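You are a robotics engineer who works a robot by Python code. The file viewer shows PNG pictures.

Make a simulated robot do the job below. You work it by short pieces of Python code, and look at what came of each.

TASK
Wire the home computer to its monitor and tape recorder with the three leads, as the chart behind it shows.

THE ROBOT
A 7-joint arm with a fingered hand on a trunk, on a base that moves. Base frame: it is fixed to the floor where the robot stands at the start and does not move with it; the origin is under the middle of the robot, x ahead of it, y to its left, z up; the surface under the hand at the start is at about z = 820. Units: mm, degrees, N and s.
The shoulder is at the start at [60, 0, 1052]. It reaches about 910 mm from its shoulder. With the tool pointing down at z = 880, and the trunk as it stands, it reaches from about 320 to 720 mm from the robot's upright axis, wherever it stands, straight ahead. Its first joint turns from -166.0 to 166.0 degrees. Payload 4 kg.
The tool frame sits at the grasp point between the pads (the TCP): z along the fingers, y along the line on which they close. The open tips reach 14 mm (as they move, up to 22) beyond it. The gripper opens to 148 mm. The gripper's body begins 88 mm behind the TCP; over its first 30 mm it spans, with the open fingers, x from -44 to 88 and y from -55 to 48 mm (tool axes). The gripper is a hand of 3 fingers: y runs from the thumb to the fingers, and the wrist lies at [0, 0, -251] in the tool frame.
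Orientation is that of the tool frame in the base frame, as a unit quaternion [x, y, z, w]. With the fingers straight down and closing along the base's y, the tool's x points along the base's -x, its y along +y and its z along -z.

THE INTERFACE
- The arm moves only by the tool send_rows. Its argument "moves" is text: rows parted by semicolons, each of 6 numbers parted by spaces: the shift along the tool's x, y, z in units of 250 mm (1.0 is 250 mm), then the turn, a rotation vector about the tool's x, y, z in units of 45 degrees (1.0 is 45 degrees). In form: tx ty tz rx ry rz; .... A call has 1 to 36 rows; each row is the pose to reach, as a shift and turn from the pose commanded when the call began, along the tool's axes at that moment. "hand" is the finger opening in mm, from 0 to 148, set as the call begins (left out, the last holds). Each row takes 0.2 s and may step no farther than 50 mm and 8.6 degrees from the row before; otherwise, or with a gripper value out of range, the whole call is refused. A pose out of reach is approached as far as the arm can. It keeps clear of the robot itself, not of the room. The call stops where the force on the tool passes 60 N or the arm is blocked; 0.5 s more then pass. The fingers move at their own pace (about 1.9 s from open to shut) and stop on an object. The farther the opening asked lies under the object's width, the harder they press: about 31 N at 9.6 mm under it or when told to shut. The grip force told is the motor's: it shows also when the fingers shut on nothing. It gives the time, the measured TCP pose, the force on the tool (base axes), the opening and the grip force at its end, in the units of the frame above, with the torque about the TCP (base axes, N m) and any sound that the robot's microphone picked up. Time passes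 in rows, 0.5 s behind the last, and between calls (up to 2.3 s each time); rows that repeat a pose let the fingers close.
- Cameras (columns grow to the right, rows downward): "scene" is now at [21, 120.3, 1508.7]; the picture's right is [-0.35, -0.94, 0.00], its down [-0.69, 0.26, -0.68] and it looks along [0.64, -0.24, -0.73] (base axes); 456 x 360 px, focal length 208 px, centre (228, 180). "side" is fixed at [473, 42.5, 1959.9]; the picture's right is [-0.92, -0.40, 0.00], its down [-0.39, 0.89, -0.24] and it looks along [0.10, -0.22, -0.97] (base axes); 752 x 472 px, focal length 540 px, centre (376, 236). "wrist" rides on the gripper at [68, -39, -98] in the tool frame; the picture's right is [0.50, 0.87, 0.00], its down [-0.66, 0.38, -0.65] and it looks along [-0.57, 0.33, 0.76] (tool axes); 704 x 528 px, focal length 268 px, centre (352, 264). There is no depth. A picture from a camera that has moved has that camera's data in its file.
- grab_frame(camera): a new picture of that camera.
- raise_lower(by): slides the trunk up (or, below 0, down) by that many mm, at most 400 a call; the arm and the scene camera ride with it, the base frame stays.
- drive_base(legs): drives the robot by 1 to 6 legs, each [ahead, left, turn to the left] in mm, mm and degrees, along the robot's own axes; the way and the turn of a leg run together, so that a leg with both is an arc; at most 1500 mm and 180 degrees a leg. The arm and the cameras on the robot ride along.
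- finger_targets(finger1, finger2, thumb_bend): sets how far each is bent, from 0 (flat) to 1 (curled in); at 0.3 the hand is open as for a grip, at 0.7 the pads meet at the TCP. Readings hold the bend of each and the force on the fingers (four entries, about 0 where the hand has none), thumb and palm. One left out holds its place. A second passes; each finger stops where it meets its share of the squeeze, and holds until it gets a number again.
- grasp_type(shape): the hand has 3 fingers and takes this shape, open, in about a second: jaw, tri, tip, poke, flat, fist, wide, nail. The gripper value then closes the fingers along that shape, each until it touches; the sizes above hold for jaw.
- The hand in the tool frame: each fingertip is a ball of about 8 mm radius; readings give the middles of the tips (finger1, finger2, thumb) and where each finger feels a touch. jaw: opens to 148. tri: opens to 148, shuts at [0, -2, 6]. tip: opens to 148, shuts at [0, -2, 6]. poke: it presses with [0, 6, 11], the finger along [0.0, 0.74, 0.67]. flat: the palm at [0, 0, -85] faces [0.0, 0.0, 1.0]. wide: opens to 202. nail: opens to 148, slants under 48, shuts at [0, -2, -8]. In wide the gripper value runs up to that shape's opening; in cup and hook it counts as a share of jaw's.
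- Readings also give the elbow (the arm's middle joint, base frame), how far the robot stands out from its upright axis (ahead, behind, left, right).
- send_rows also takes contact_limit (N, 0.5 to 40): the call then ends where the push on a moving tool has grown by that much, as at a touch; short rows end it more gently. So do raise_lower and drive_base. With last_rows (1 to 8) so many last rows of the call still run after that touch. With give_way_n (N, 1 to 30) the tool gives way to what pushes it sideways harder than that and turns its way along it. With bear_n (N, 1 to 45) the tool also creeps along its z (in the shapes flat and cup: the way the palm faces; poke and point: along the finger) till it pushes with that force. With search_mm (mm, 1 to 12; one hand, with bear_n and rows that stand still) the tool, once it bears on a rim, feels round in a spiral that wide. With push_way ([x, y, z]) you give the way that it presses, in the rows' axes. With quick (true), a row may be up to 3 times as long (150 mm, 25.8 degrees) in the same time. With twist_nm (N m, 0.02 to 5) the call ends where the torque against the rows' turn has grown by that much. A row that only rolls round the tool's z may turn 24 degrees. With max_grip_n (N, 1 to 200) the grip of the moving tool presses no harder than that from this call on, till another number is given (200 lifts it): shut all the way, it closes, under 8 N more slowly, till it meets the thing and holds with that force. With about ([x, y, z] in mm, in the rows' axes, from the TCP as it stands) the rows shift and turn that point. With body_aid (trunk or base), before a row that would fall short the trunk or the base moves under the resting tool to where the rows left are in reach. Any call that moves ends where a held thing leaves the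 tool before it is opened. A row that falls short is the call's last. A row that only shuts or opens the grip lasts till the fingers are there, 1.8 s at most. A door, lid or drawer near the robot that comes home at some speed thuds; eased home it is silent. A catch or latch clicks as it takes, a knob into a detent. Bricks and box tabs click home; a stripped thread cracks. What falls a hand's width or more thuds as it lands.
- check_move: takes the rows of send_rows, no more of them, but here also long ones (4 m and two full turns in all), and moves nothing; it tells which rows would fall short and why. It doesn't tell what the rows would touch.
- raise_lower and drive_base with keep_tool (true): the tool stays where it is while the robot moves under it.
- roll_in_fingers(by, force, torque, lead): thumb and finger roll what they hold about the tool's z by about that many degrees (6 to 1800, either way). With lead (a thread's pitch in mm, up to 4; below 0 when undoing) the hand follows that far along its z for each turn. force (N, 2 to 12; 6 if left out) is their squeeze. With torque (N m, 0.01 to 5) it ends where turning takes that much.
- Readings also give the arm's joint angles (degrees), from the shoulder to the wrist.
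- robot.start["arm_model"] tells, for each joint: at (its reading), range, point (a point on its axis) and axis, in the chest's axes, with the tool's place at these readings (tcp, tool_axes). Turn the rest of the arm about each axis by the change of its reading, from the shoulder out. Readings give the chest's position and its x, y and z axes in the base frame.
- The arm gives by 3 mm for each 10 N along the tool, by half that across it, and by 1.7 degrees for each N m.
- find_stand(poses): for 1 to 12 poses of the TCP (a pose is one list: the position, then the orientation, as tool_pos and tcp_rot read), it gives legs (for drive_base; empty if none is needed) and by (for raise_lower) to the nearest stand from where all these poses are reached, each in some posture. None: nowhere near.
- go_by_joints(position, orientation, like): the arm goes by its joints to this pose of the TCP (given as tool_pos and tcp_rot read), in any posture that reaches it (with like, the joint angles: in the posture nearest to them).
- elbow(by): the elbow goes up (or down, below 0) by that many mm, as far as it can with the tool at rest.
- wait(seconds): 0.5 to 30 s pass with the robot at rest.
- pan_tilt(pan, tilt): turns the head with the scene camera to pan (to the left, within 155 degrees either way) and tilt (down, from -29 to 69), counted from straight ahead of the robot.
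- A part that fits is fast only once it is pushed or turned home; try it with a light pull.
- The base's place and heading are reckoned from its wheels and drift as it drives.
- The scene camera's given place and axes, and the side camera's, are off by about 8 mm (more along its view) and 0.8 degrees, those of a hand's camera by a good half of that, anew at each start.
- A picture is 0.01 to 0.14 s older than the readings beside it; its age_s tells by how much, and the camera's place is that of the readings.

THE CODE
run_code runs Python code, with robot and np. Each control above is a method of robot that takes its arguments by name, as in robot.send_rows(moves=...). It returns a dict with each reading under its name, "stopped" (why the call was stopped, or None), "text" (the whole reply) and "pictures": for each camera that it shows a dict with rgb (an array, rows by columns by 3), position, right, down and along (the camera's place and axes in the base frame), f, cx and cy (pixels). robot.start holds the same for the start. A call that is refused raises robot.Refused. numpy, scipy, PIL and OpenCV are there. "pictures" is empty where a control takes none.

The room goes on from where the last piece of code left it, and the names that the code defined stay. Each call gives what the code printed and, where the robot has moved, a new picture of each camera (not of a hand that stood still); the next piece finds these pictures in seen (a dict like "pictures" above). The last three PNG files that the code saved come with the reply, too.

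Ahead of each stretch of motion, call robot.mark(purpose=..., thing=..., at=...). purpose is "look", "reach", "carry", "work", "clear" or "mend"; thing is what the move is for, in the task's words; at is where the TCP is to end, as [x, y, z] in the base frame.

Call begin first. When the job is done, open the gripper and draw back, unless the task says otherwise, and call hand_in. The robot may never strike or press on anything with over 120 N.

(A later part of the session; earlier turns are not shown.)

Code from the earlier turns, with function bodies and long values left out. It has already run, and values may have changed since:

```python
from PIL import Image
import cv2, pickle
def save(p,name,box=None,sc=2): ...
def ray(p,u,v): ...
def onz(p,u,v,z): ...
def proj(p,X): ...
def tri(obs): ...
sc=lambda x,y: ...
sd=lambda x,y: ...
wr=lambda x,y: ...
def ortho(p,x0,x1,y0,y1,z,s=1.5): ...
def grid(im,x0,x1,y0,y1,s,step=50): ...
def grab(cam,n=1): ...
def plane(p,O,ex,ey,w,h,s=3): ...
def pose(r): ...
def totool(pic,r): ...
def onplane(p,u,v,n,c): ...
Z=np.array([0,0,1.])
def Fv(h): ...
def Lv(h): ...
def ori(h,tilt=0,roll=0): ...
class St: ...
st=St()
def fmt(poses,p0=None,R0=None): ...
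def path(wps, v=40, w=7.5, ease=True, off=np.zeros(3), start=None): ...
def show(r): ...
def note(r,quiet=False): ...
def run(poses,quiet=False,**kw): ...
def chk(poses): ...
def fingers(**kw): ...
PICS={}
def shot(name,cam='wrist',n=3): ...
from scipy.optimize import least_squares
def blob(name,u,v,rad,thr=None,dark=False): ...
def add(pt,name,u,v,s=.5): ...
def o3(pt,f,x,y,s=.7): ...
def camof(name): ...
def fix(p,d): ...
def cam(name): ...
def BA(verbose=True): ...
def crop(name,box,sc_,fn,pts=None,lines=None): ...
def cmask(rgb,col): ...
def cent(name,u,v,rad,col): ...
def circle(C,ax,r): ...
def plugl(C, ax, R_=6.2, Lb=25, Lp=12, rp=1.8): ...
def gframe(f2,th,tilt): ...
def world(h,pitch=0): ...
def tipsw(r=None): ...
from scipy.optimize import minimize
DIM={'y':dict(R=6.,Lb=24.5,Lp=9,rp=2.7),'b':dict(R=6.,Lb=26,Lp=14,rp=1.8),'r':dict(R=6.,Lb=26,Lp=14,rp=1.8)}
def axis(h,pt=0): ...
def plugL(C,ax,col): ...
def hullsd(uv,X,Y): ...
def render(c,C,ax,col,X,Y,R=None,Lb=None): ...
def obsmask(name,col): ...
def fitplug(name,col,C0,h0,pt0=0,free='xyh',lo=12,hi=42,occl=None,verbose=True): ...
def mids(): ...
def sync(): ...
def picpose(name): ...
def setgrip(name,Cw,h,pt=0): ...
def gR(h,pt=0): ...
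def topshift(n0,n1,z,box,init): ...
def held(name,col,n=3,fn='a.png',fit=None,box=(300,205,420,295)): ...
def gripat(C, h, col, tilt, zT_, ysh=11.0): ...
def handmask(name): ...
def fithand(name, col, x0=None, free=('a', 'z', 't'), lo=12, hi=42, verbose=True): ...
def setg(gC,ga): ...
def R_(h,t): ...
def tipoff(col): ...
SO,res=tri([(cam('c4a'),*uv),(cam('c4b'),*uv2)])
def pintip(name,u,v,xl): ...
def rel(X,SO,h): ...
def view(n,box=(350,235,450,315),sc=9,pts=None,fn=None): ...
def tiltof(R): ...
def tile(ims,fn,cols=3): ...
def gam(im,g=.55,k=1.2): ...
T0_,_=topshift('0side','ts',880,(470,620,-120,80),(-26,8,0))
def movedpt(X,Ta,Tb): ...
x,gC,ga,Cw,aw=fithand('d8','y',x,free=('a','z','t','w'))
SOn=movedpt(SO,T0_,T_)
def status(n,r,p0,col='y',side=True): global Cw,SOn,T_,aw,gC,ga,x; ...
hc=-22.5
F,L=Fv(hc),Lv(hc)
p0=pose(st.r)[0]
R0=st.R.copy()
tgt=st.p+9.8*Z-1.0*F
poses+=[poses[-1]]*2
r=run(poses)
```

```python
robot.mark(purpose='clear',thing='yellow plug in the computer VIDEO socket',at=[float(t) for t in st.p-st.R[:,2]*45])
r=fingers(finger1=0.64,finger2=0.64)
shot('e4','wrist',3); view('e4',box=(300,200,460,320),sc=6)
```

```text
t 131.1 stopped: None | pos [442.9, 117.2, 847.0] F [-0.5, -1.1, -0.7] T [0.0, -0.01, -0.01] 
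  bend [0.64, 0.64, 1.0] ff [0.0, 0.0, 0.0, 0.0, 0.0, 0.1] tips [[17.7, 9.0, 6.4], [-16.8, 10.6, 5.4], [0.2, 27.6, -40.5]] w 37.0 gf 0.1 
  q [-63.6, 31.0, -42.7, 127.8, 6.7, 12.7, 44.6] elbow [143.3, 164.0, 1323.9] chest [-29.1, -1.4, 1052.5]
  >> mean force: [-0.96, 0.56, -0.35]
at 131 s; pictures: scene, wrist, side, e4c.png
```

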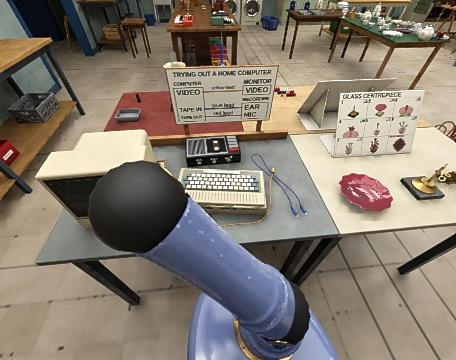

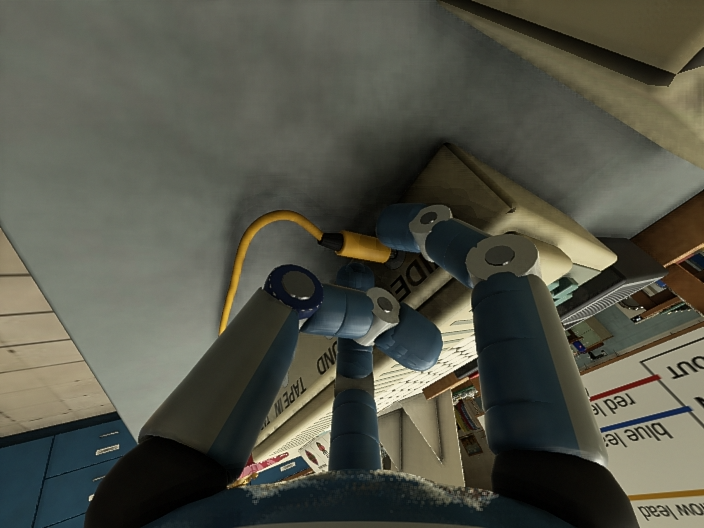

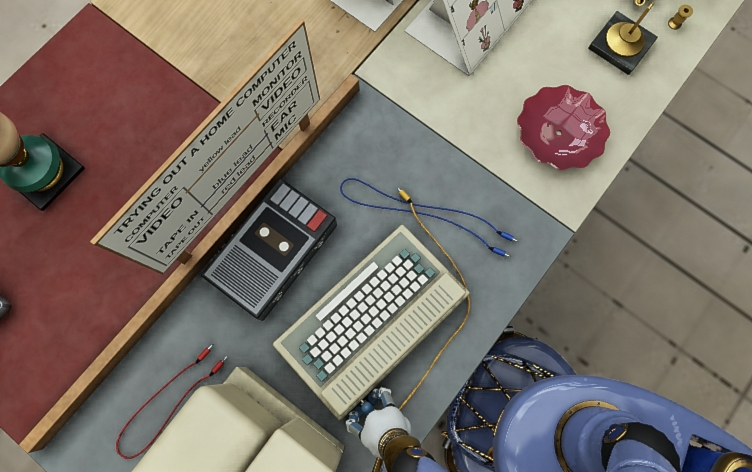

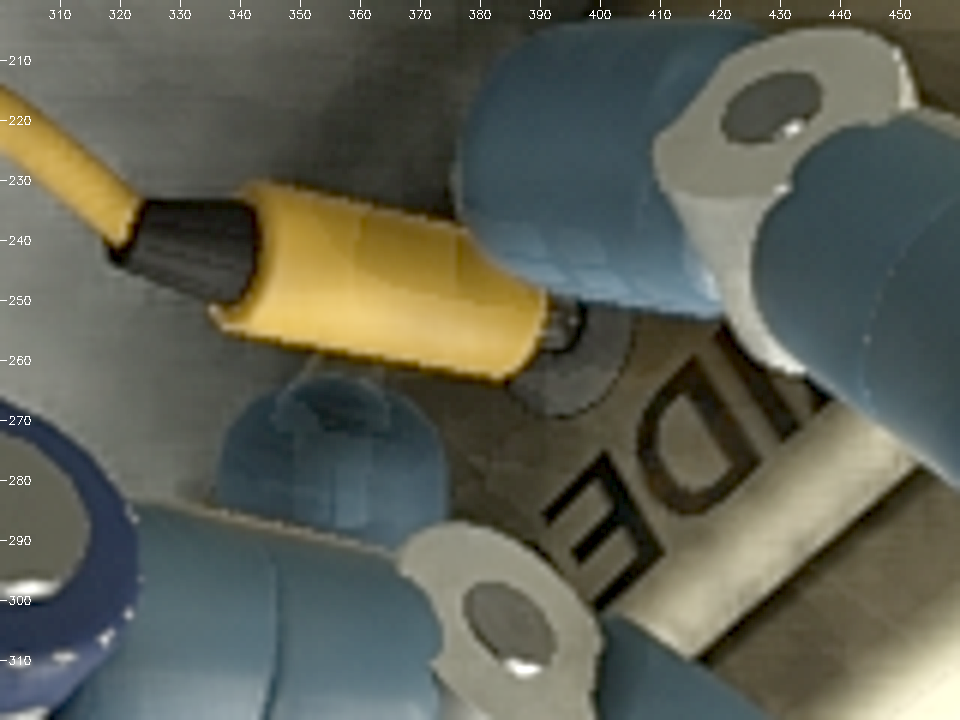

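```python
for xl in (-1.5,0,1.5):
    xx,gC,ga,Cw,aw=fithand('e4','y',dict(x=xl,a=5,z=12,t=15,w=3),free=('a','z','t','w'))
    print('  yaw',np.degrees(np.arctan2(aw[1],aw[0]))+23,'pitch',np.degrees(np.arcsin(aw[2])),rel(Cw,SOn,-23),'front',proj(cam('e4'),Cw+13.25*aw))
xx,gC,ga,Cw,aw=fithand('e4','y',dict(x=0,a=5,z=12,t=15,w=3),free=('x','a','z','t','w'))
im=crop('e4',(310,220,420,280),12,None,lines=plugL(Cw,aw,'y'),pts=[SOn]); Image.fromarray(gam(im,.7,1.1)).save('e4f.png')
```

```text
e4 {'x': -1.5, 'a': 6.71, 'z': 13.59, 't': 11.48, 'w': 6.62} rms 0.149
  yaw 7.04718521446542 pitch 12.829253560525931 [-18.94  -2.39  -2.58] front [385.09 252.75]
e4 {'x': 0.0, 'a': 5.58, 'z': 11.3, 't': 13.39, 'w': 5.35} rms 0.121
  yaw 5.695040176701756 pitch 10.968855339585927 [-20.92  -0.88  -0.97] front [384.85 252.47]
e4 {'x': 1.5, 'a': 4.42, 'z': 8.95, 't': 15.3, 'w': 4.17} rms 0.106
  yaw 4.4477514499089885 pitch 9.097550031419841 [-22.95   0.63   0.68] front [384.57 252.2 ]
e4 {'x': 1.73, 'a': 4.26, 'z': 8.6, 't': 15.56, 'w': 4.03} rms 0.105
at 131 s; pictures: e4f.png
```

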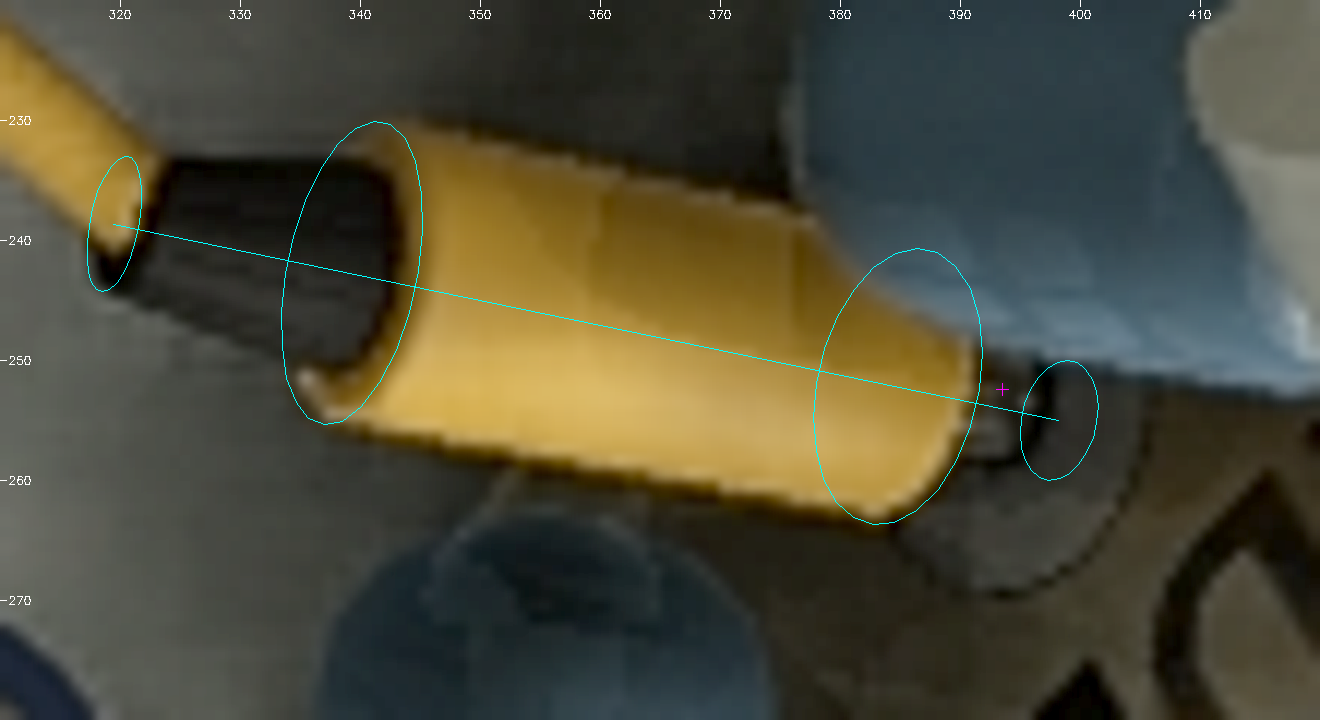

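```python
hc=-23.0; F,L=Fv(hc),Lv(hc)
xx,gC,ga,Cw,aw=fithand('e4','y',dict(x=0.6,a=5,z=12,t=15,w=3),free=('a','z','t','w'))
pp,RR=picpose('e4'); print(pp,pose(st.r)[0],st.p)
want=gC-ga*(13.25+7.5); tipm=np.array([0,6.5,6.0]); d=want-tipm; print(d)
tgt=st.p+st.R@d
robot.mark(purpose='reach',thing='shoulder of the yellow plug in the computer VIDEO socket',at=[float(t) for t in tgt])
r=run(path([(tgt,st.R)],v=8))
r=fingers(finger1=0.678,finger2=0.678)
shot('e5','wrist',4); view('e5',box=(320,215,460,305),sc=8)
```

```text
e4 {'x': 0.6, 'a': 5.12, 'z': 10.37, 't': 14.15, 'w': 4.89} rms 0.112
[442.27 118.93 847.78] [442.9 117.2 847. ] [441.09 118.12 848.4 ]
[ -1.17 -21.42  -0.68]
t 132.4 stopped: None | pos [424.7, 125.0, 839.7] F [-0.3, -0.8, 1.4] T [0.0, -0.04, 0.01] 
  bend [0.64, 0.64, 0.99] ff [0.1, 0.0, 0.0, 0.0, 0.0, 0.0] tips [[17.2, 10.0, 6.1], [-16.8, 10.6, 5.4], [0.2, 28.3, -37.9]] w 35.5 gf 0.0 
  q [-67.3, 31.4, -43.7, 130.7, 7.4, 10.8, 46.6] elbow [128.9, 175.0, 1325.8] chest [-29.1, -1.3, 1052.5]
  >> joints allow a turn about the tool's z of: [180.0, -290.0]
  meas-cmd [ 2.32  0.32 -0.48] [ 0.08 -0.11 -0.07]
t 133.3 stopped: None | pos [424.8, 124.9, 839.7] F [-0.5, 0.4, 0.1] T [-0.01, -0.01, 0.06] 
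  bend [0.67, 0.67, 1.0] ff [0.1, 0.0, 0.0, 0.0, 0.1, 0.1] tips [[12.1, 6.5, 6.1], [-12.3, 6.8, 5.2], [0.2, 28.3, -37.9]] w 35.1 gf 0.1 
  q [-67.2, 31.4, -43.7, 130.6, 7.4, 10.9, 46.6] elbow [128.9, 175.0, 1325.8] chest [-29.1, -1.3, 1052.5]
  >> mean force: [0.07, 0.03, -0.13]
at 133 s; pictures: scene, wrist, side, e5c.png
```

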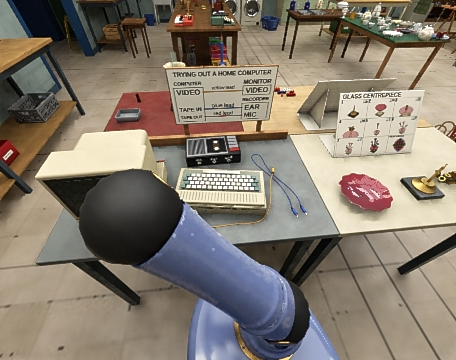

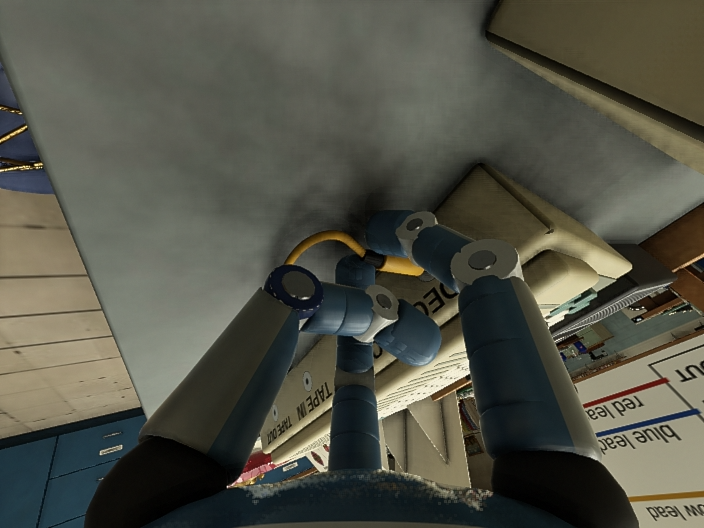

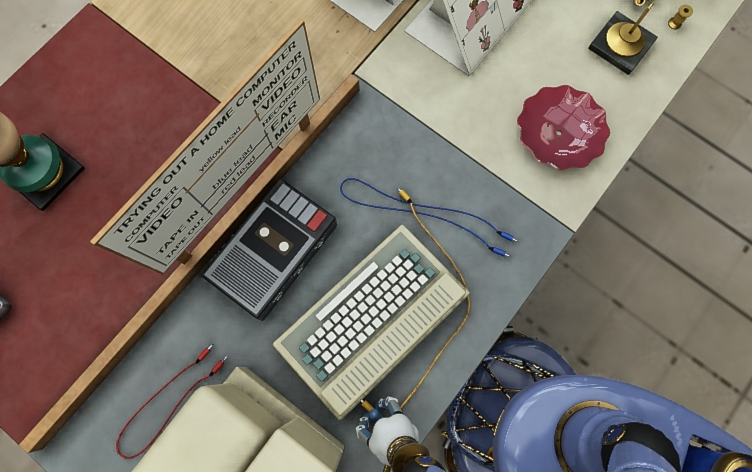

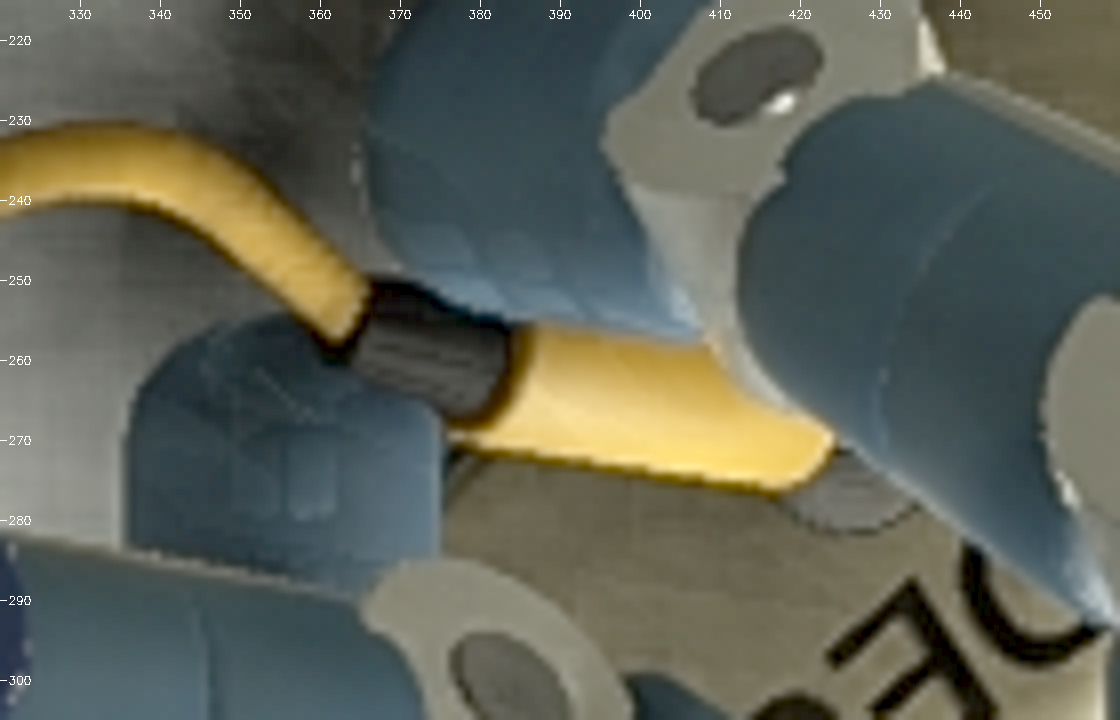

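```python
shot('e5s','side',5); T_,a_=topshift('0side','e5s',880,(470,620,-120,80),(-15,3,-5)); SOn=movedpt(SO,T0_,T_)
for xl in (0,1,2,3):
    xx,gC,ga,Cw,aw=fithand('e5','y',dict(x=xl,a=26,z=10,t=15,w=3),free=('a','z','t','w'))
    print('  yaw',np.degrees(np.arctan2(aw[1],aw[0]))+23,'pitch',np.degrees(np.arcsin(aw[2])),rel(Cw,SOn,-23),'shoulder in tool',gC-13.25*ga)
pp,RR=picpose('e5'); print('tips rel hole',rel(pp+RR@mids(),SOn,hc),mids())
xx,gC,ga,Cw,aw=fithand('e5','y',dict(x=1.5,a=26,z=10,t=15,w=3),free=('a','z','t','w'))
im=crop('e5',(350,235,450,295),12,None,lines=plugL(Cw,aw,'y')+[[SOn+8.6*(np.cos(t)*L+np.sin(t)*Z) for t in np.linspace(0,6.3,40)]],pts=[SOn]); Image.fromarray(gam(im,.7,1.1)).save('e5f.png')
crop('e5s',(340,380,400,430),14,'e5sc.png',pts=[SOn])
```

```text
shift [-15.12   2.84  -4.95] err 0.015
e5 {'x': 0.0, 'a': 28.39, 'z': 12.37, 't': 16.15, 'w': 2.87} rms 0.216
  yaw 3.0908960558223235 pitch 8.322060066088813 [-18.49  -3.71  -1.88] shoulder in tool [-0.66 15.68  8.69]
e5 {'x': 1.0, 'a': 27.32, 'z': 10.85, 't': 16.88, 'w': 2.26} rms 0.218
  yaw 2.454610673343634 pitch 7.598389884720962 [-20.09  -2.7   -0.96] shoulder in tool [ 0.48 14.65  7.01]
e5 {'x': 2.0, 'a': 26.29, 'z': 9.4, 't': 17.58, 'w': 1.84} rms 0.22
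  yaw 2.023166680888238 pitch 6.911259895364743 [-21.64  -1.7   -0.07] shoulder in tool [ 1.58 13.67  5.4 ]
e5 {'x': 3.0, 'a': 25.21, 'z': 7.87, 't': 18.29, 'w': 1.03} rms 0.222
  yaw 1.2015396315507374 pitch 6.206832213610704 [-23.26  -0.69   0.86] shoulder in tool [ 2.76 12.63  3.71]
tips rel hole [-41.06  -3.88  -4.79] [-0.1   6.65  5.65]
e5 {'x': 1.5, 'a': 26.79, 'z': 10.11, 't': 17.23, 'w': 1.97} rms 0.219
at 133 s; pictures: e5f.png, e5sc.png
```

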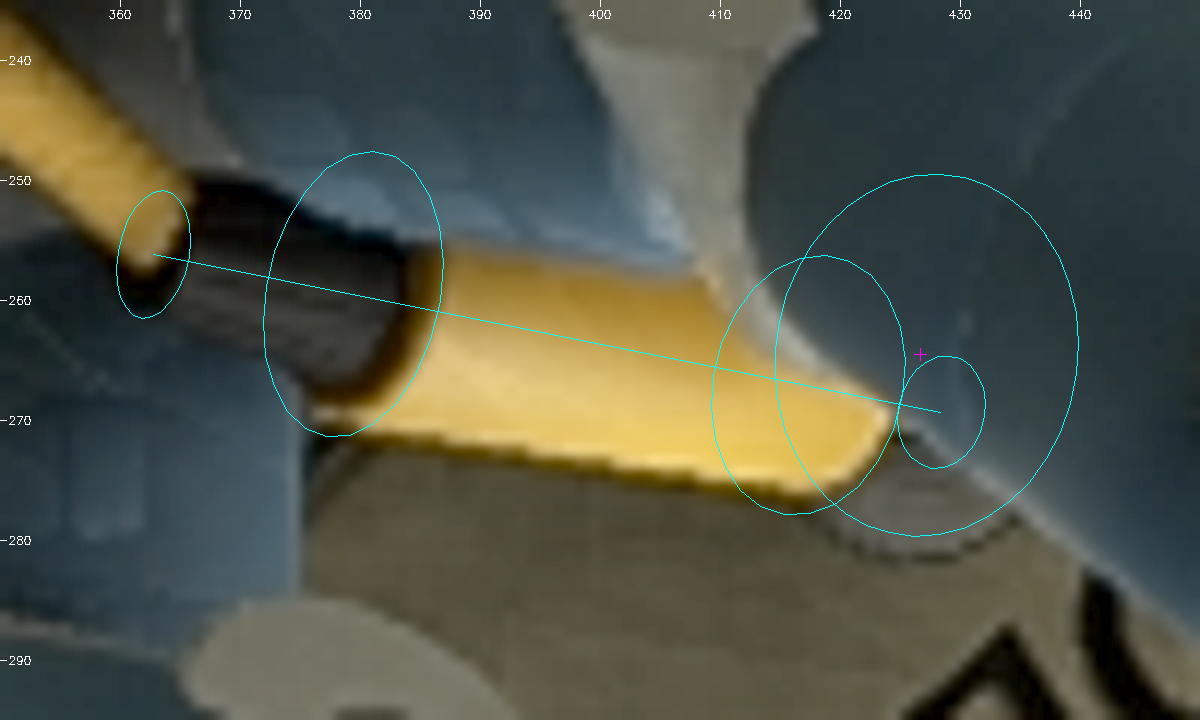

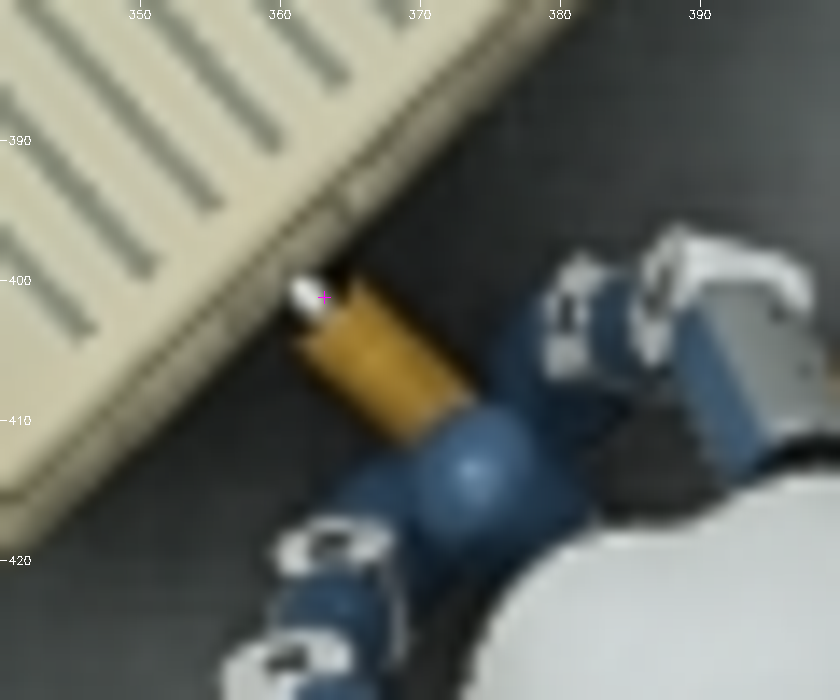

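```python
def status2(n,r,p0,col='y',side=True,box=(350,235,450,295),sc=11):
    global x,gC,ga,Cw,aw,T_,SOn
    print('moved',rel(pose(r)[0],p0,hc),'F',rel(np.array(r['force']),np.zeros(3),hc),'mean',rel(np.array(r.get('mean force',[0,0,0])),np.zeros(3),hc))
    shot(n,'wrist',4)
    x,gC,ga,Cw,aw=fithand(n,col,x,free=('a','z','t','w'))
    if side:
        shot(n+'s','side',4); T_,a_=topshift('0side',n+'s',880,(470,620,-120,80),(-15,3,-5)); SOn=movedpt(SO,T0_,T_)
        u=proj(cam(n+'s'),SOn).astype(int); crop(n+'s',(u[0]-20,u[1]-20,u[0]+30,u[1]+25),14,n+'sc.png')
    view(n,box,sc,pts=[SOn])
    print('plug yaw',np.degrees(np.arctan2(aw[1],aw[0]))-hc,'pitch',np.degrees(np.arcsin(aw[2])),'centre rel',rel(Cw,SOn,hc),'front px',proj(cam(n),Cw+13.25*aw))
x=dict(x=0.7,a=24,z=9,t=20,w=2)
p0=pose(st.r)[0]; R0=st.R.copy()
robot.mark(purpose='work',thing='yellow plug into the computer VIDEO socket',at=[float(t) for t in p0+10*F+4.5*Z+2*L])
r=run(path([(st.p+4*F+0.8*Z+0.6*L,R0)],v=1.4,ease=False))
pc=st.p.copy()
poses=[(pc+min(1,i/12)*(4.2*Z+1.8*L),R0) for i in range(1,17)]
r=run(poses,bear_n=4.2,push_way=[float(t) for t in st.R.T@F])
status2('e6',r,p0)
```

```text
t 134.4 stopped: None | pos [426.3, 124.8, 839.8] F [-0.6, -0.4, 0.3] T [0.0, 0.01, -0.02] 
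  bend [0.67, 0.67, 1.0] ff [0.8, 0.4, 0.1, 0.0, 0.1, 0.0] tips [[12.3, 7.2, 6.4], [-12.3, 6.8, 5.2], [-0.1, 28.4, -40.6]] w 37.1 gf 1.0 
  q [-66.5, 31.4, -43.4, 130.1, 7.3, 11.1, 46.2] elbow [133.0, 171.8, 1326.0] chest [-29.2, -1.3, 1052.5]
  >> touch: [[4.6, 8.7, 5.2], [-5.9, 9.5, 4.7], -]
  >> joints allow a turn about the tool's z of: [180.0, -290.0]
  meas-cmd [ 0.    1.13 -1.18] [-0.06  0.09 -0.02]
t 135.9 stopped: stopped in row 6: the held thing left the tool; the commanded pose is now the measured one | pos [429.6, 122.5, 841.4] F [0.0, -0.4, -1.0] T [0.01, -0.01, 0.0] 
  bend [0.67, 0.66, 1.0] ff [0.1, 0.3, 0.0, 0.0, 0.0, 0.0] tips [[12.3, 5.9, 5.7], [-13.3, 7.0, 7.7], [0.3, 28.0, -38.5]] w 36.3 gf 0.3 
  q [-66.1, 31.4, -43.3, 129.7, 7.2, 11.4, 46.0] elbow [133.9, 169.3, 1327.9] chest [-29.1, -1.4, 1052.5]
  >> joints allow a turn about the tool's z of: [180.0, -290.0]
  >> stopped in row 6: the held thing left the tool; the commanded pose is now the measured one
  meas-cmd [0. 0. 0.] [0. 0. 0.]
moved [ 5.36 -0.33  1.7 ] F [ 0.16 -0.37 -1.  ] mean [0. 0. 0.]
e6 {'x': 0.7, 'a': 19.72, 'z': 4.49, 't': 26.02, 'w': -0.71} rms 0.223
shift [-15.1    2.85  -4.96] err 0.016
plug yaw -0.5449479736870408 pitch -1.5488262884400468 centre rel [-24.2   -3.     4.02] front px [405.14 267.82]
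at 136 s; pictures: scene, wrist, side, e6sc.png, e6c.png
```

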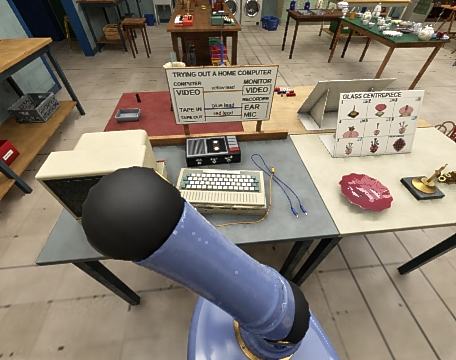

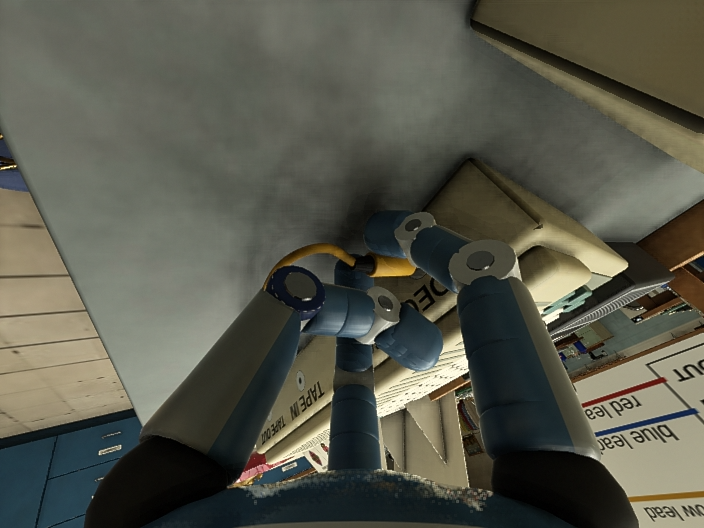

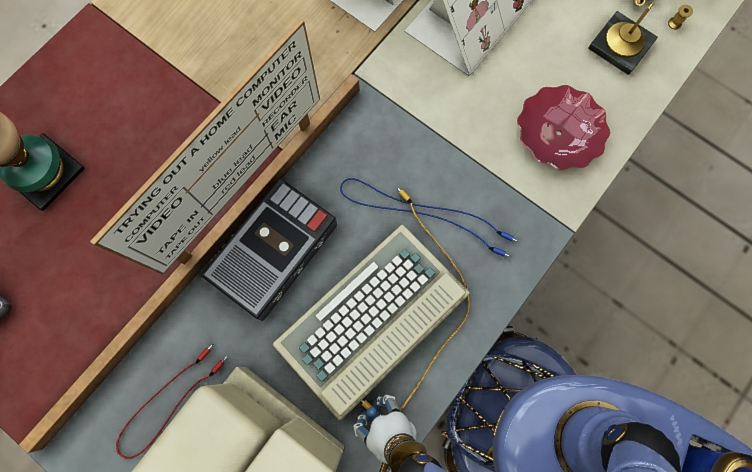

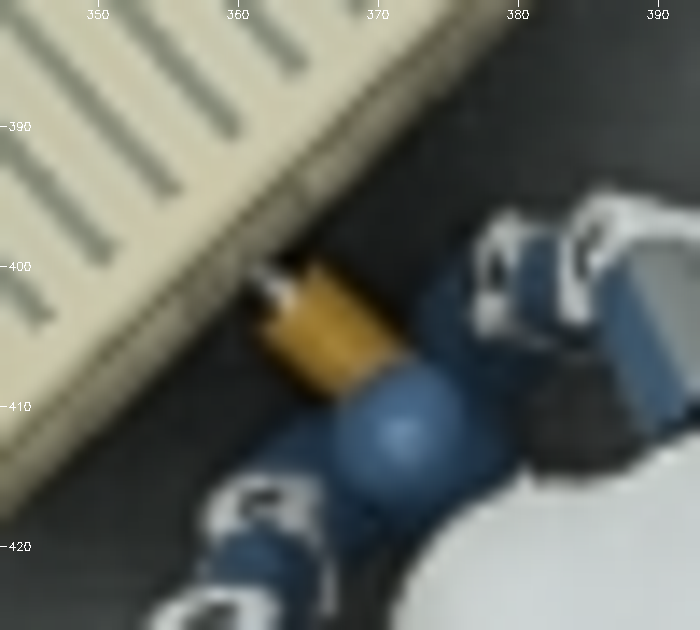

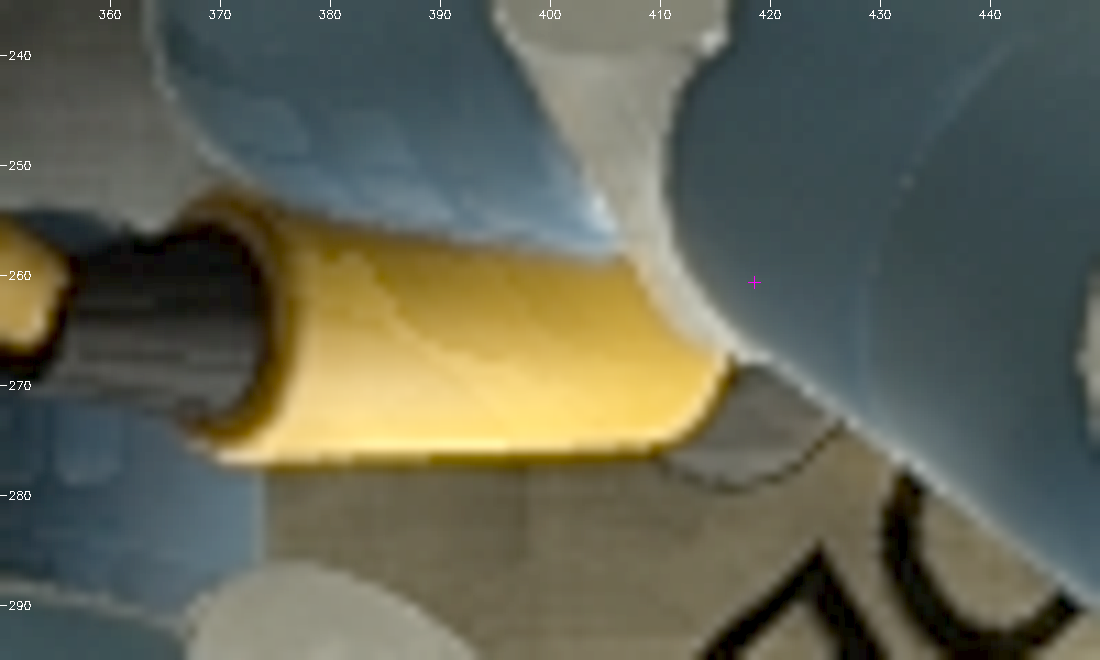

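```python
ims=[]
for n in ['d9','e4','e5','e6']:
    v,hd=obsmask(n,'y'); a=np.clip(v[225:295,330:440]*2,0,255).astype(np.uint8); b=np.dstack([a,a,a]); b[handmask(n)[225:295,330:440]]=(0,0,160)
    ims.append(cv2.resize(b,None,fx=7,fy=7,interpolation=cv2.INTER_NEAREST))
tile(ims,'m.png',2)
```

```text
at 136 s; pictures: m.png
```

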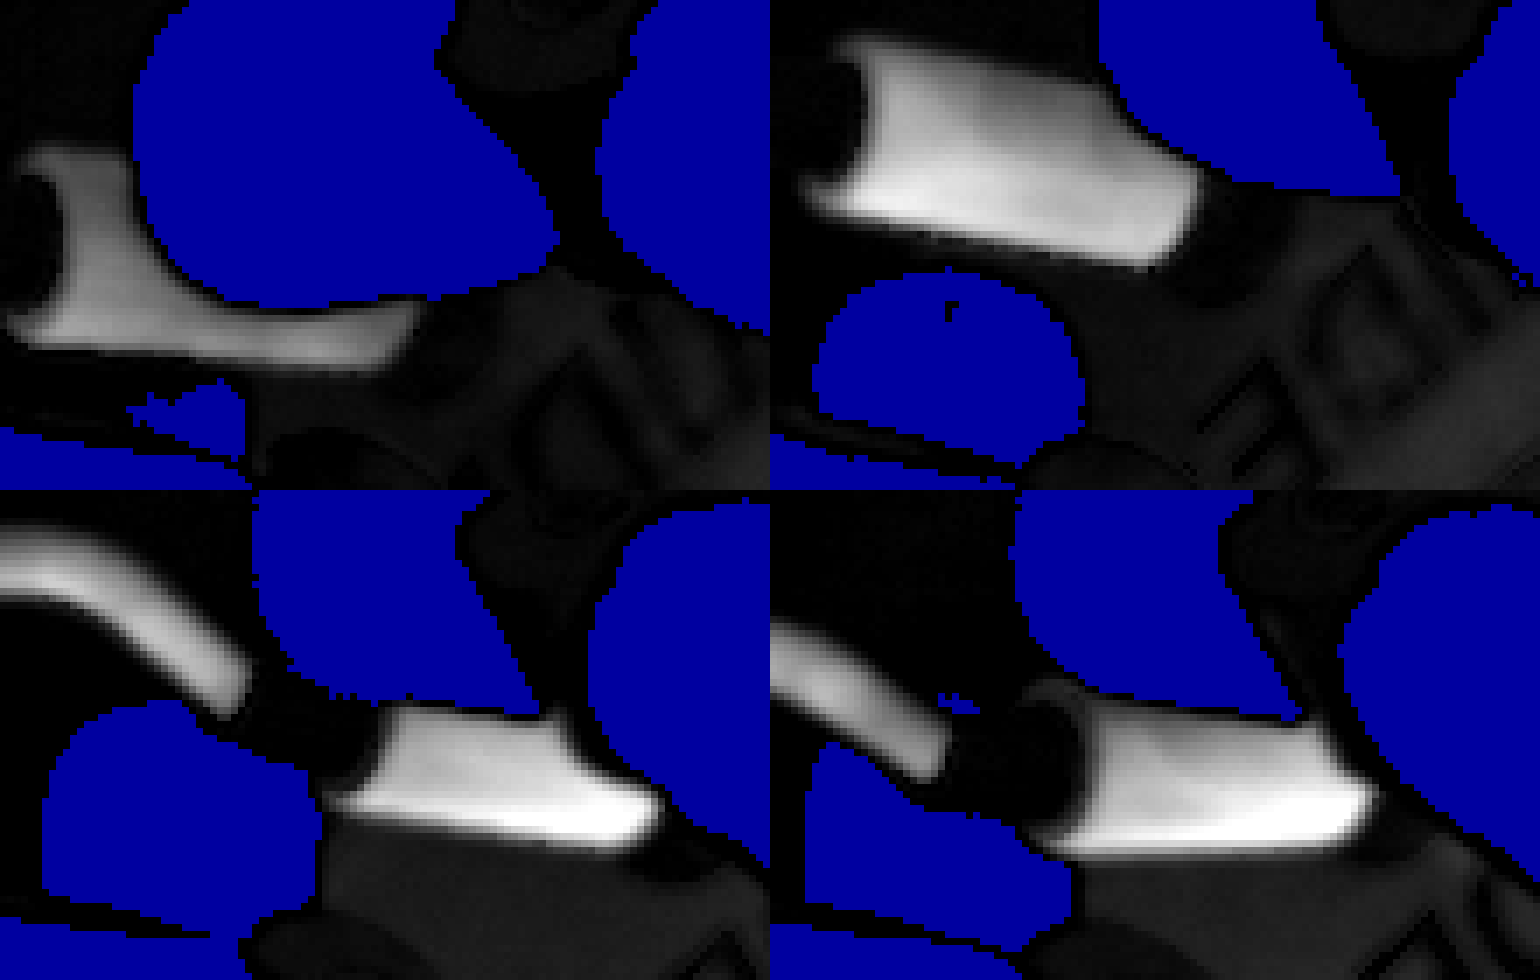

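```python
from scipy.ndimage import map_coordinates,maximum_filter,gaussian_filter
def plugmask(name,col):
    v,_=obsmask(name,col); bg=np.clip(gaussian_filter(np.minimum(v,14),3),-5,14)
    top=np.maximum(maximum_filter(v,5),28); return np.clip(((v-bg)/(top*.9-bg)-.1)/.8,0,1),v
def occl(name,col):
    hm=handmask(name).astype(np.uint8); M,v=plugmask(name,col)
    if col=='b': hm=hm&(M<.3)
    hm=cv2.morphologyEx(hm,cv2.MORPH_OPEN,np.ones((3,3)))
    cl=cv2.morphologyEx(hm,cv2.MORPH_CLOSE,cv2.getStructuringElement(2,(17,17)))>0
    rgb=PICS[name]['rgb'].astype(float); g=rgb.mean(2); sat=(rgb.max(2)-rgb.min(2))/(g+1)
    near=cv2.dilate(hm,cv2.getStructuringElement(2,(19,19)))>0
    br=near&(g>95)&(sat<.22)
    return cv2.dilate(((hm>0)|br).astype(np.uint8),np.ones((3,3)))>0
def ringfit(name,H,h,R=8.6,col='y',freeR=False,rng=3):
    c=cam(name); g=np.log(PICS[name]['rgb'].astype(float).mean(2)+10); M,_=plugmask(name,col)
    bad=cv2.dilate((occl(name,col)|(M>.4)).astype(np.uint8),np.ones((3,3))).astype(float)
    th=np.linspace(0,2*np.pi,90,endpoint=False); e=np.outer(np.cos(th),Lv(h))+np.outer(np.sin(th),Z)
    def sc(t):
        RR=R+(t[2] if freeR else 0); C=H+t[0]*Lv(h)+t[1]*Z
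        s=[proj(c,C+e*(RR+d))-.5 for d in (-.8,0,.8)]; w=1-map_coordinates(bad,s[1].T[::-1],order=1)
        I=[map_coordinates(g,q.T[::-1],order=1) for q in s]; return -(w*np.clip(np.minimum(I[0],I[2])-I[1]+.3*(I[0]+I[2]-2*I[1]),-.1,.3)).sum()
    b=min((sc([a,z,0]),a,z) for a in np.arange(-rng,rng+.1,.33) for z in np.arange(-rng,rng+.1,.33))
    t0=np.array([b[1],b[2],0.]); s=minimize(sc,t0,method='Nelder-Mead',options=dict(initial_simplex=t0+np.vstack([np.zeros(3),.25*np.eye(3)])))
    t=s.x; Hn=H+t[0]*Lv(h)+t[1]*Z
    o=c['position']; d=(Hn-o)/np.linalg.norm(Hn-o); Hn=o+d*((H-o)@d)
    return Hn,R+(t[2] if freeR else 0),-s.fun
def fitsock(name,col,H,h,t0=(0,0,5),draw=True,box=None):
    c=cam(name); M,v=plugmask(name,col); bad=occl(name,col); Lb=DIM[col]['Lb']
    def get(t):
        ax=axis(h+t[0],t[1]); return H+t[3]*Lv(h)+t[4]*Z-ax*(Lb/2+t[2]),ax
    t=np.r_[t0,0,0].astype(float); Yg,Xg=np.mgrid[:M.shape[0],:M.shape[1]]+.5
    for margin in (7,4,3):
        Cc,ax=get(t); u=proj(c,Cc); k=(abs(Xg-u[0])<60)&(abs(Yg-u[1])<60); X,Y=Xg[k],Yg[k]
        _,b=render(c,Cc,ax,col,X,Y); kk=(b<margin)&~bad[k]; X,Y,m=X[kk],Y[kk],M[k][kk]
        f=lambda t:np.r_[render(c,*get(t),col,X,Y)[0]-m,t[3:]*4]
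        t=least_squares(f,t,jac=lambda d:np.stack([(f(d+.05*e)-f(d-.05*e))/.1 for e in np.eye(5)],1),loss='soft_l1',f_scale=.4).x
    Cc,ax=get(t); print(name,'yaw %.1f pitch %.1f gap %.1f ecc %.1f %.1f'%tuple(t),'rms %.3f'%np.sqrt(np.mean(f(t)**2)))
    u=proj(c,Cc).astype(int); box=box or (u[0]-45,u[1]-25,u[0]+50,u[1]+30)
    im=gam(crop(name,box,6,None,lines=plugL(Cc,ax,col)[:2]+[[H+RING*(np.cos(a)*Lv(h)+np.sin(a)*Z) for a in np.linspace(0,6.3,40)]]),.7,1.1)
    return t,Cc,ax,im
for n in ['d0','d1']: print(ringfit(n,SO,-19.4,freeR=True))
RING=ringfit('d0',SO,-19.4,freeR=True)[1]
ims=[]
for n in ['d2','d3','d4','d5','d6','d7','d8','d9','d10','d12','e2','e3','e4','e5','e6']:
    sn=n+'s' if n+'s' in PICS else {'d2':'ts','d3':'ts','d4':'ts','e4':'e5s'}[n]
    Tn,an=topshift('0side',sn,880,(470,620,-120,80),(-20,5,-3)); hh=-19.4+an+1.23
    Hn,_,q=ringfit(n,movedpt(SO,T0_,Tn),hh,RING); t,Cc,ax,im=fitsock(n,'y',Hn,hh); cv2.putText(im,n,(500,300),0,.7,(255,255,0),2); ims.append(im)
tile(ims,'m.png',3)
```

```text
(array([451.42, 108.73, 840.7 ]), np.float64(8.891830283645616), np.float64(20.56439035191183))
(array([451.57, 108.41, 841.21]), np.float64(8.81480336024112), np.float64(13.583857825199008))
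shift [-26.42   7.97  -1.22] err 0.02
d2 yaw 4.5 pitch 11.0 gap 6.7 ecc -0.0 0.1 rms 0.127
shift [-26.42   7.97  -1.22] err 0.02
d3 yaw 5.6 pitch 6.5 gap 6.5 ecc -0.0 0.2 rms 0.124
shift [-26.42   7.97  -1.22] err 0.02
d4 yaw 2.7 pitch 3.4 gap 5.9 ecc -0.1 0.4 rms 0.159
shift [-25.62   7.72  -1.51] err 0.019
d5 yaw 4.3 pitch 5.7 gap 5.7 ecc -0.0 0.4 rms 0.145
shift [-24.82   7.59  -1.79] err 0.021
d6 yaw 4.4 pitch 5.4 gap 5.4 ecc -0.0 0.5 rms 0.155
shift [-21.16   5.73  -2.94] err 0.019
d7 yaw 7.1 pitch 5.0 gap 5.5 ecc -0.0 0.7 rms 0.161
shift [-20.15   5.42  -3.28] err 0.018
d8 yaw 3.6 pitch -0.3 gap 4.7 ecc -0.1 0.5 rms 0.156
shift [-19.76   5.28  -3.41] err 0.022
d9 yaw 4.0 pitch 5.8 gap 4.8 ecc 0.0 0.2 rms 0.147
shift [-17.4    4.08  -4.21] err 0.02
d10 yaw 4.8 pitch 5.2 gap 5.0 ecc -0.0 0.4 rms 0.151
shift [-17.4    4.08  -4.2 ] err 0.019
d12 yaw 3.5 pitch 6.1 gap 5.0 ecc -0.0 0.4 rms 0.168
shift [-16.27   3.45  -4.59] err 0.016
e2 yaw 5.4 pitch 22.7 gap 5.1 ecc -0.1 0.0 rms 0.175
shift [-15.1    2.85  -4.96] err 0.017
e3 yaw 6.9 pitch 12.6 gap 6.2 ecc -0.0 0.1 rms 0.181
shift [-15.11   2.85  -4.96] err 0.015
e4 yaw 5.0 pitch 9.3 gap 6.4 ecc 0.1 0.1 rms 0.104
shift [-15.11   2.85  -4.96] err 0.015
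e5 yaw 3.3 pitch 5.9 gap 6.4 ecc -0.2 0.1 rms 0.194
shift [-15.1    2.85  -4.96] err 0.016
e6 yaw 4.1 pitch -2.3 gap 7.6 ecc -0.1 0.8 rms 0.160
at 136 s; pictures: m.png
```

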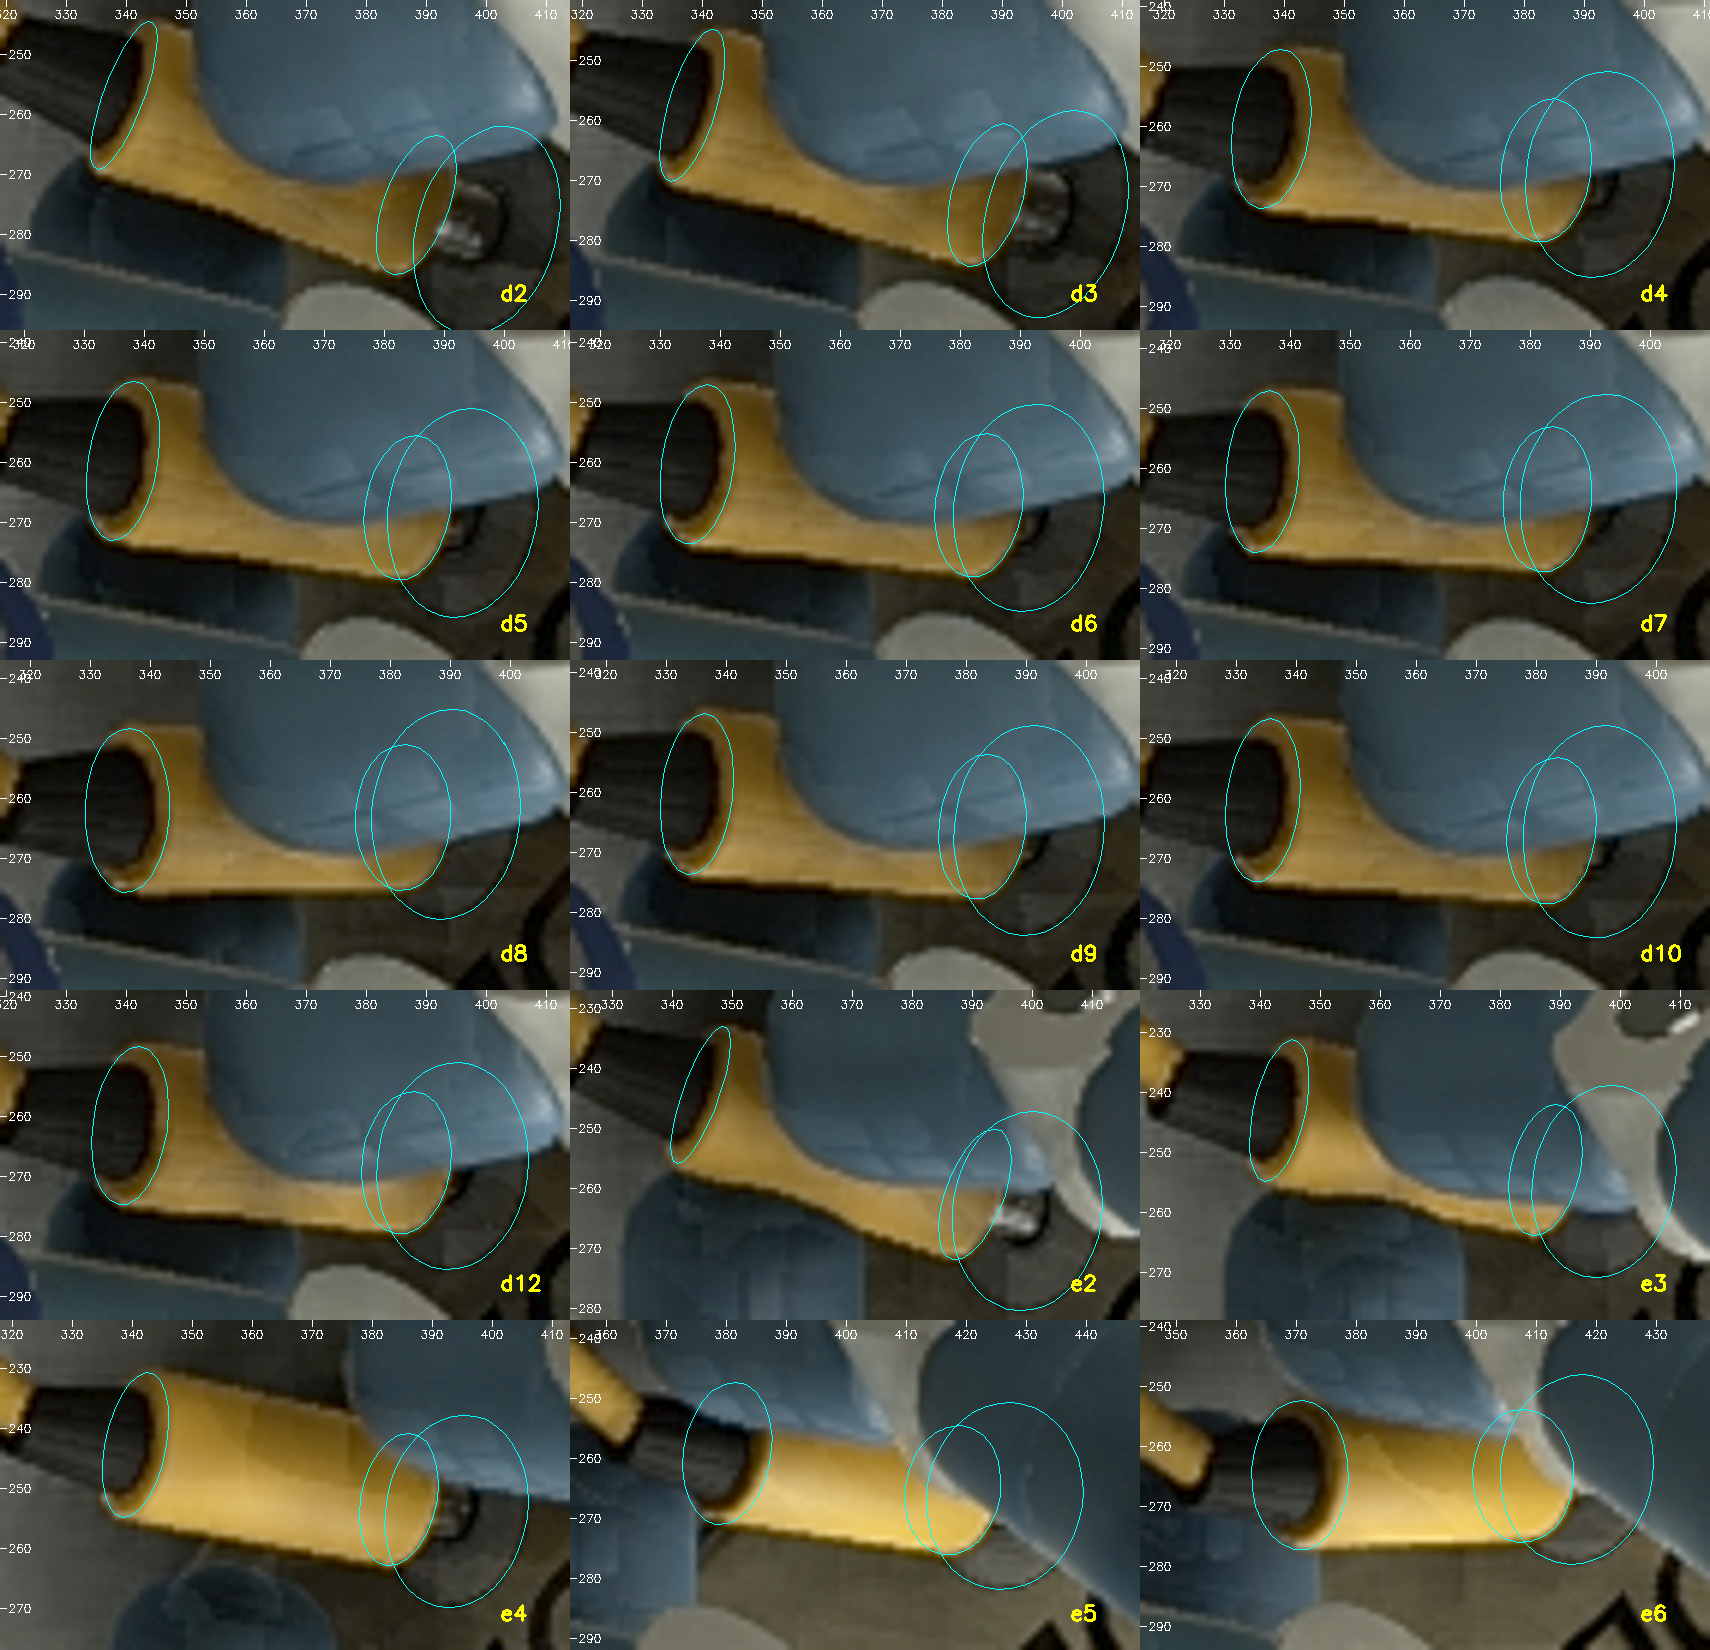

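```python
shot('e6t','side',12)
for n in ['e5s','e6s','e6t']:
    hm=cv2.dilate(handmask(n).astype(np.uint8),np.ones((3,3)))>0
    v,_=obsmask(n,'y'); u=proj(cam(n),SOn); Yg,Xg=np.mgrid[:v.shape[0],:v.shape[1]]+.5
    oc=hm|((Xg-u[0])+(Yg-u[1])<-3)
    print(v[398:412:2,360:374:2].round())
    C_,h_,_=fitplug(n,'y',SOn-20*F,-20,occl=oc,lo=5,hi=70)
    print(rel(C_,SOn,hc))
im=ortho(cam('e6t'),330,520,-200,200,870,3); Image.fromarray(grid(im,330,520,-200,200,3)).save('o.png')
# heading of the panel's top edge
g=PICS['e6t']['rgb'].astype(float).mean(2); c=cam('e6t'); pts=[]
for s in np.arange(-270,30,6.):
    q=np.array([SOn+s*L+f*F for f in np.arange(-14,14,.25)]); q[:,2]=870
    I=map_coordinates(g,(proj(c,q)-.5).T[::-1],order=3); k=np.argmax(np.diff(I)); pts.append((s,-14+.25*k))
pts=np.array(pts); k=np.polyfit(pts[:,0],pts[:,1],1); res=pts[:,1]-np.polyval(k,pts[:,0]); ok=abs(res)<1.5; k=np.polyfit(pts[ok,0],pts[ok,1],1)
print('panel normal heading',hc-np.degrees(np.arctan(k[0])),k[1],ok.sum())
```

```text
[[ 10.   6.   8.  -2.  -8.  -8.  -8.]
 [ -1. -20.  27.  33.   2.  -5.  -7.]
 [  6.   6.  68.  85.  39.   3.  -7.]
 [  9.  57. 100. 106.  87.  41.   3.]
 [ -2.  34.  81. 102. 102.  87.  41.]
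 [ -6.  -1.  29.  73.  96.  84.  36.]
 [ -8.  -8.  -2.  24.  53.  18. -45.]]
e5s {'x': 456.53, 'y': 113.58, 'z': 840.78, 'h': -16.46, 'p': 0.0, 'R': 6.05, 'L': 26.5} rms 0.099
[-15.45  -0.19   0.  ]
[[  9.   4.   7.  -1.  -6.  -6.  -6.]
 [  3.  -4.  29.  36.   6.  -6.  -8.]
 [  6.  13.  63.  85.  48.  10. -12.]
 [  4.  49.  94.  99.  88.  47.  -7.]
 [ -4.  25.  71.  94.  83.  38. -18.]
 [ -6.  -3.  21.  49.  13. -49. -72.]
 [ -8. -10. -18. -24. -57. -81. -85.]]
e6s {'x': 456.11, 'y': 113.11, 'z': 840.78, 'h': -16.11, 'p': 0.0, 'R': 6.05, 'L': 26.5} rms 0.097
[-15.65  -0.79   0.  ]
[[  9.   6.   6.  -0.  -6.  -6.  -6.]
 [  4.  -6.  29.  36.   7.  -5.  -8.]
 [  6.  15.  63.  86.  47.   9. -13.]
 [  4.  49.  94. 100.  88.  47.  -7.]
 [ -3.  25.  72.  94.  83.  38. -17.]
 [ -6.  -2.  21.  49.  12. -49. -72.]
 [ -7.  -9. -18. -24. -57. -82. -85.]]
e6t {'x': 456.11, 'y': 113.16, 'z': 840.78, 'h': -16.42, 'p': 0.0, 'R': 6.05, 'L': 26.5} rms 0.097
[-15.68  -0.75   0.  ]
panel normal heading -22.69072326361705 11.49687291597448 46
at 136 s; pictures: o.png
```

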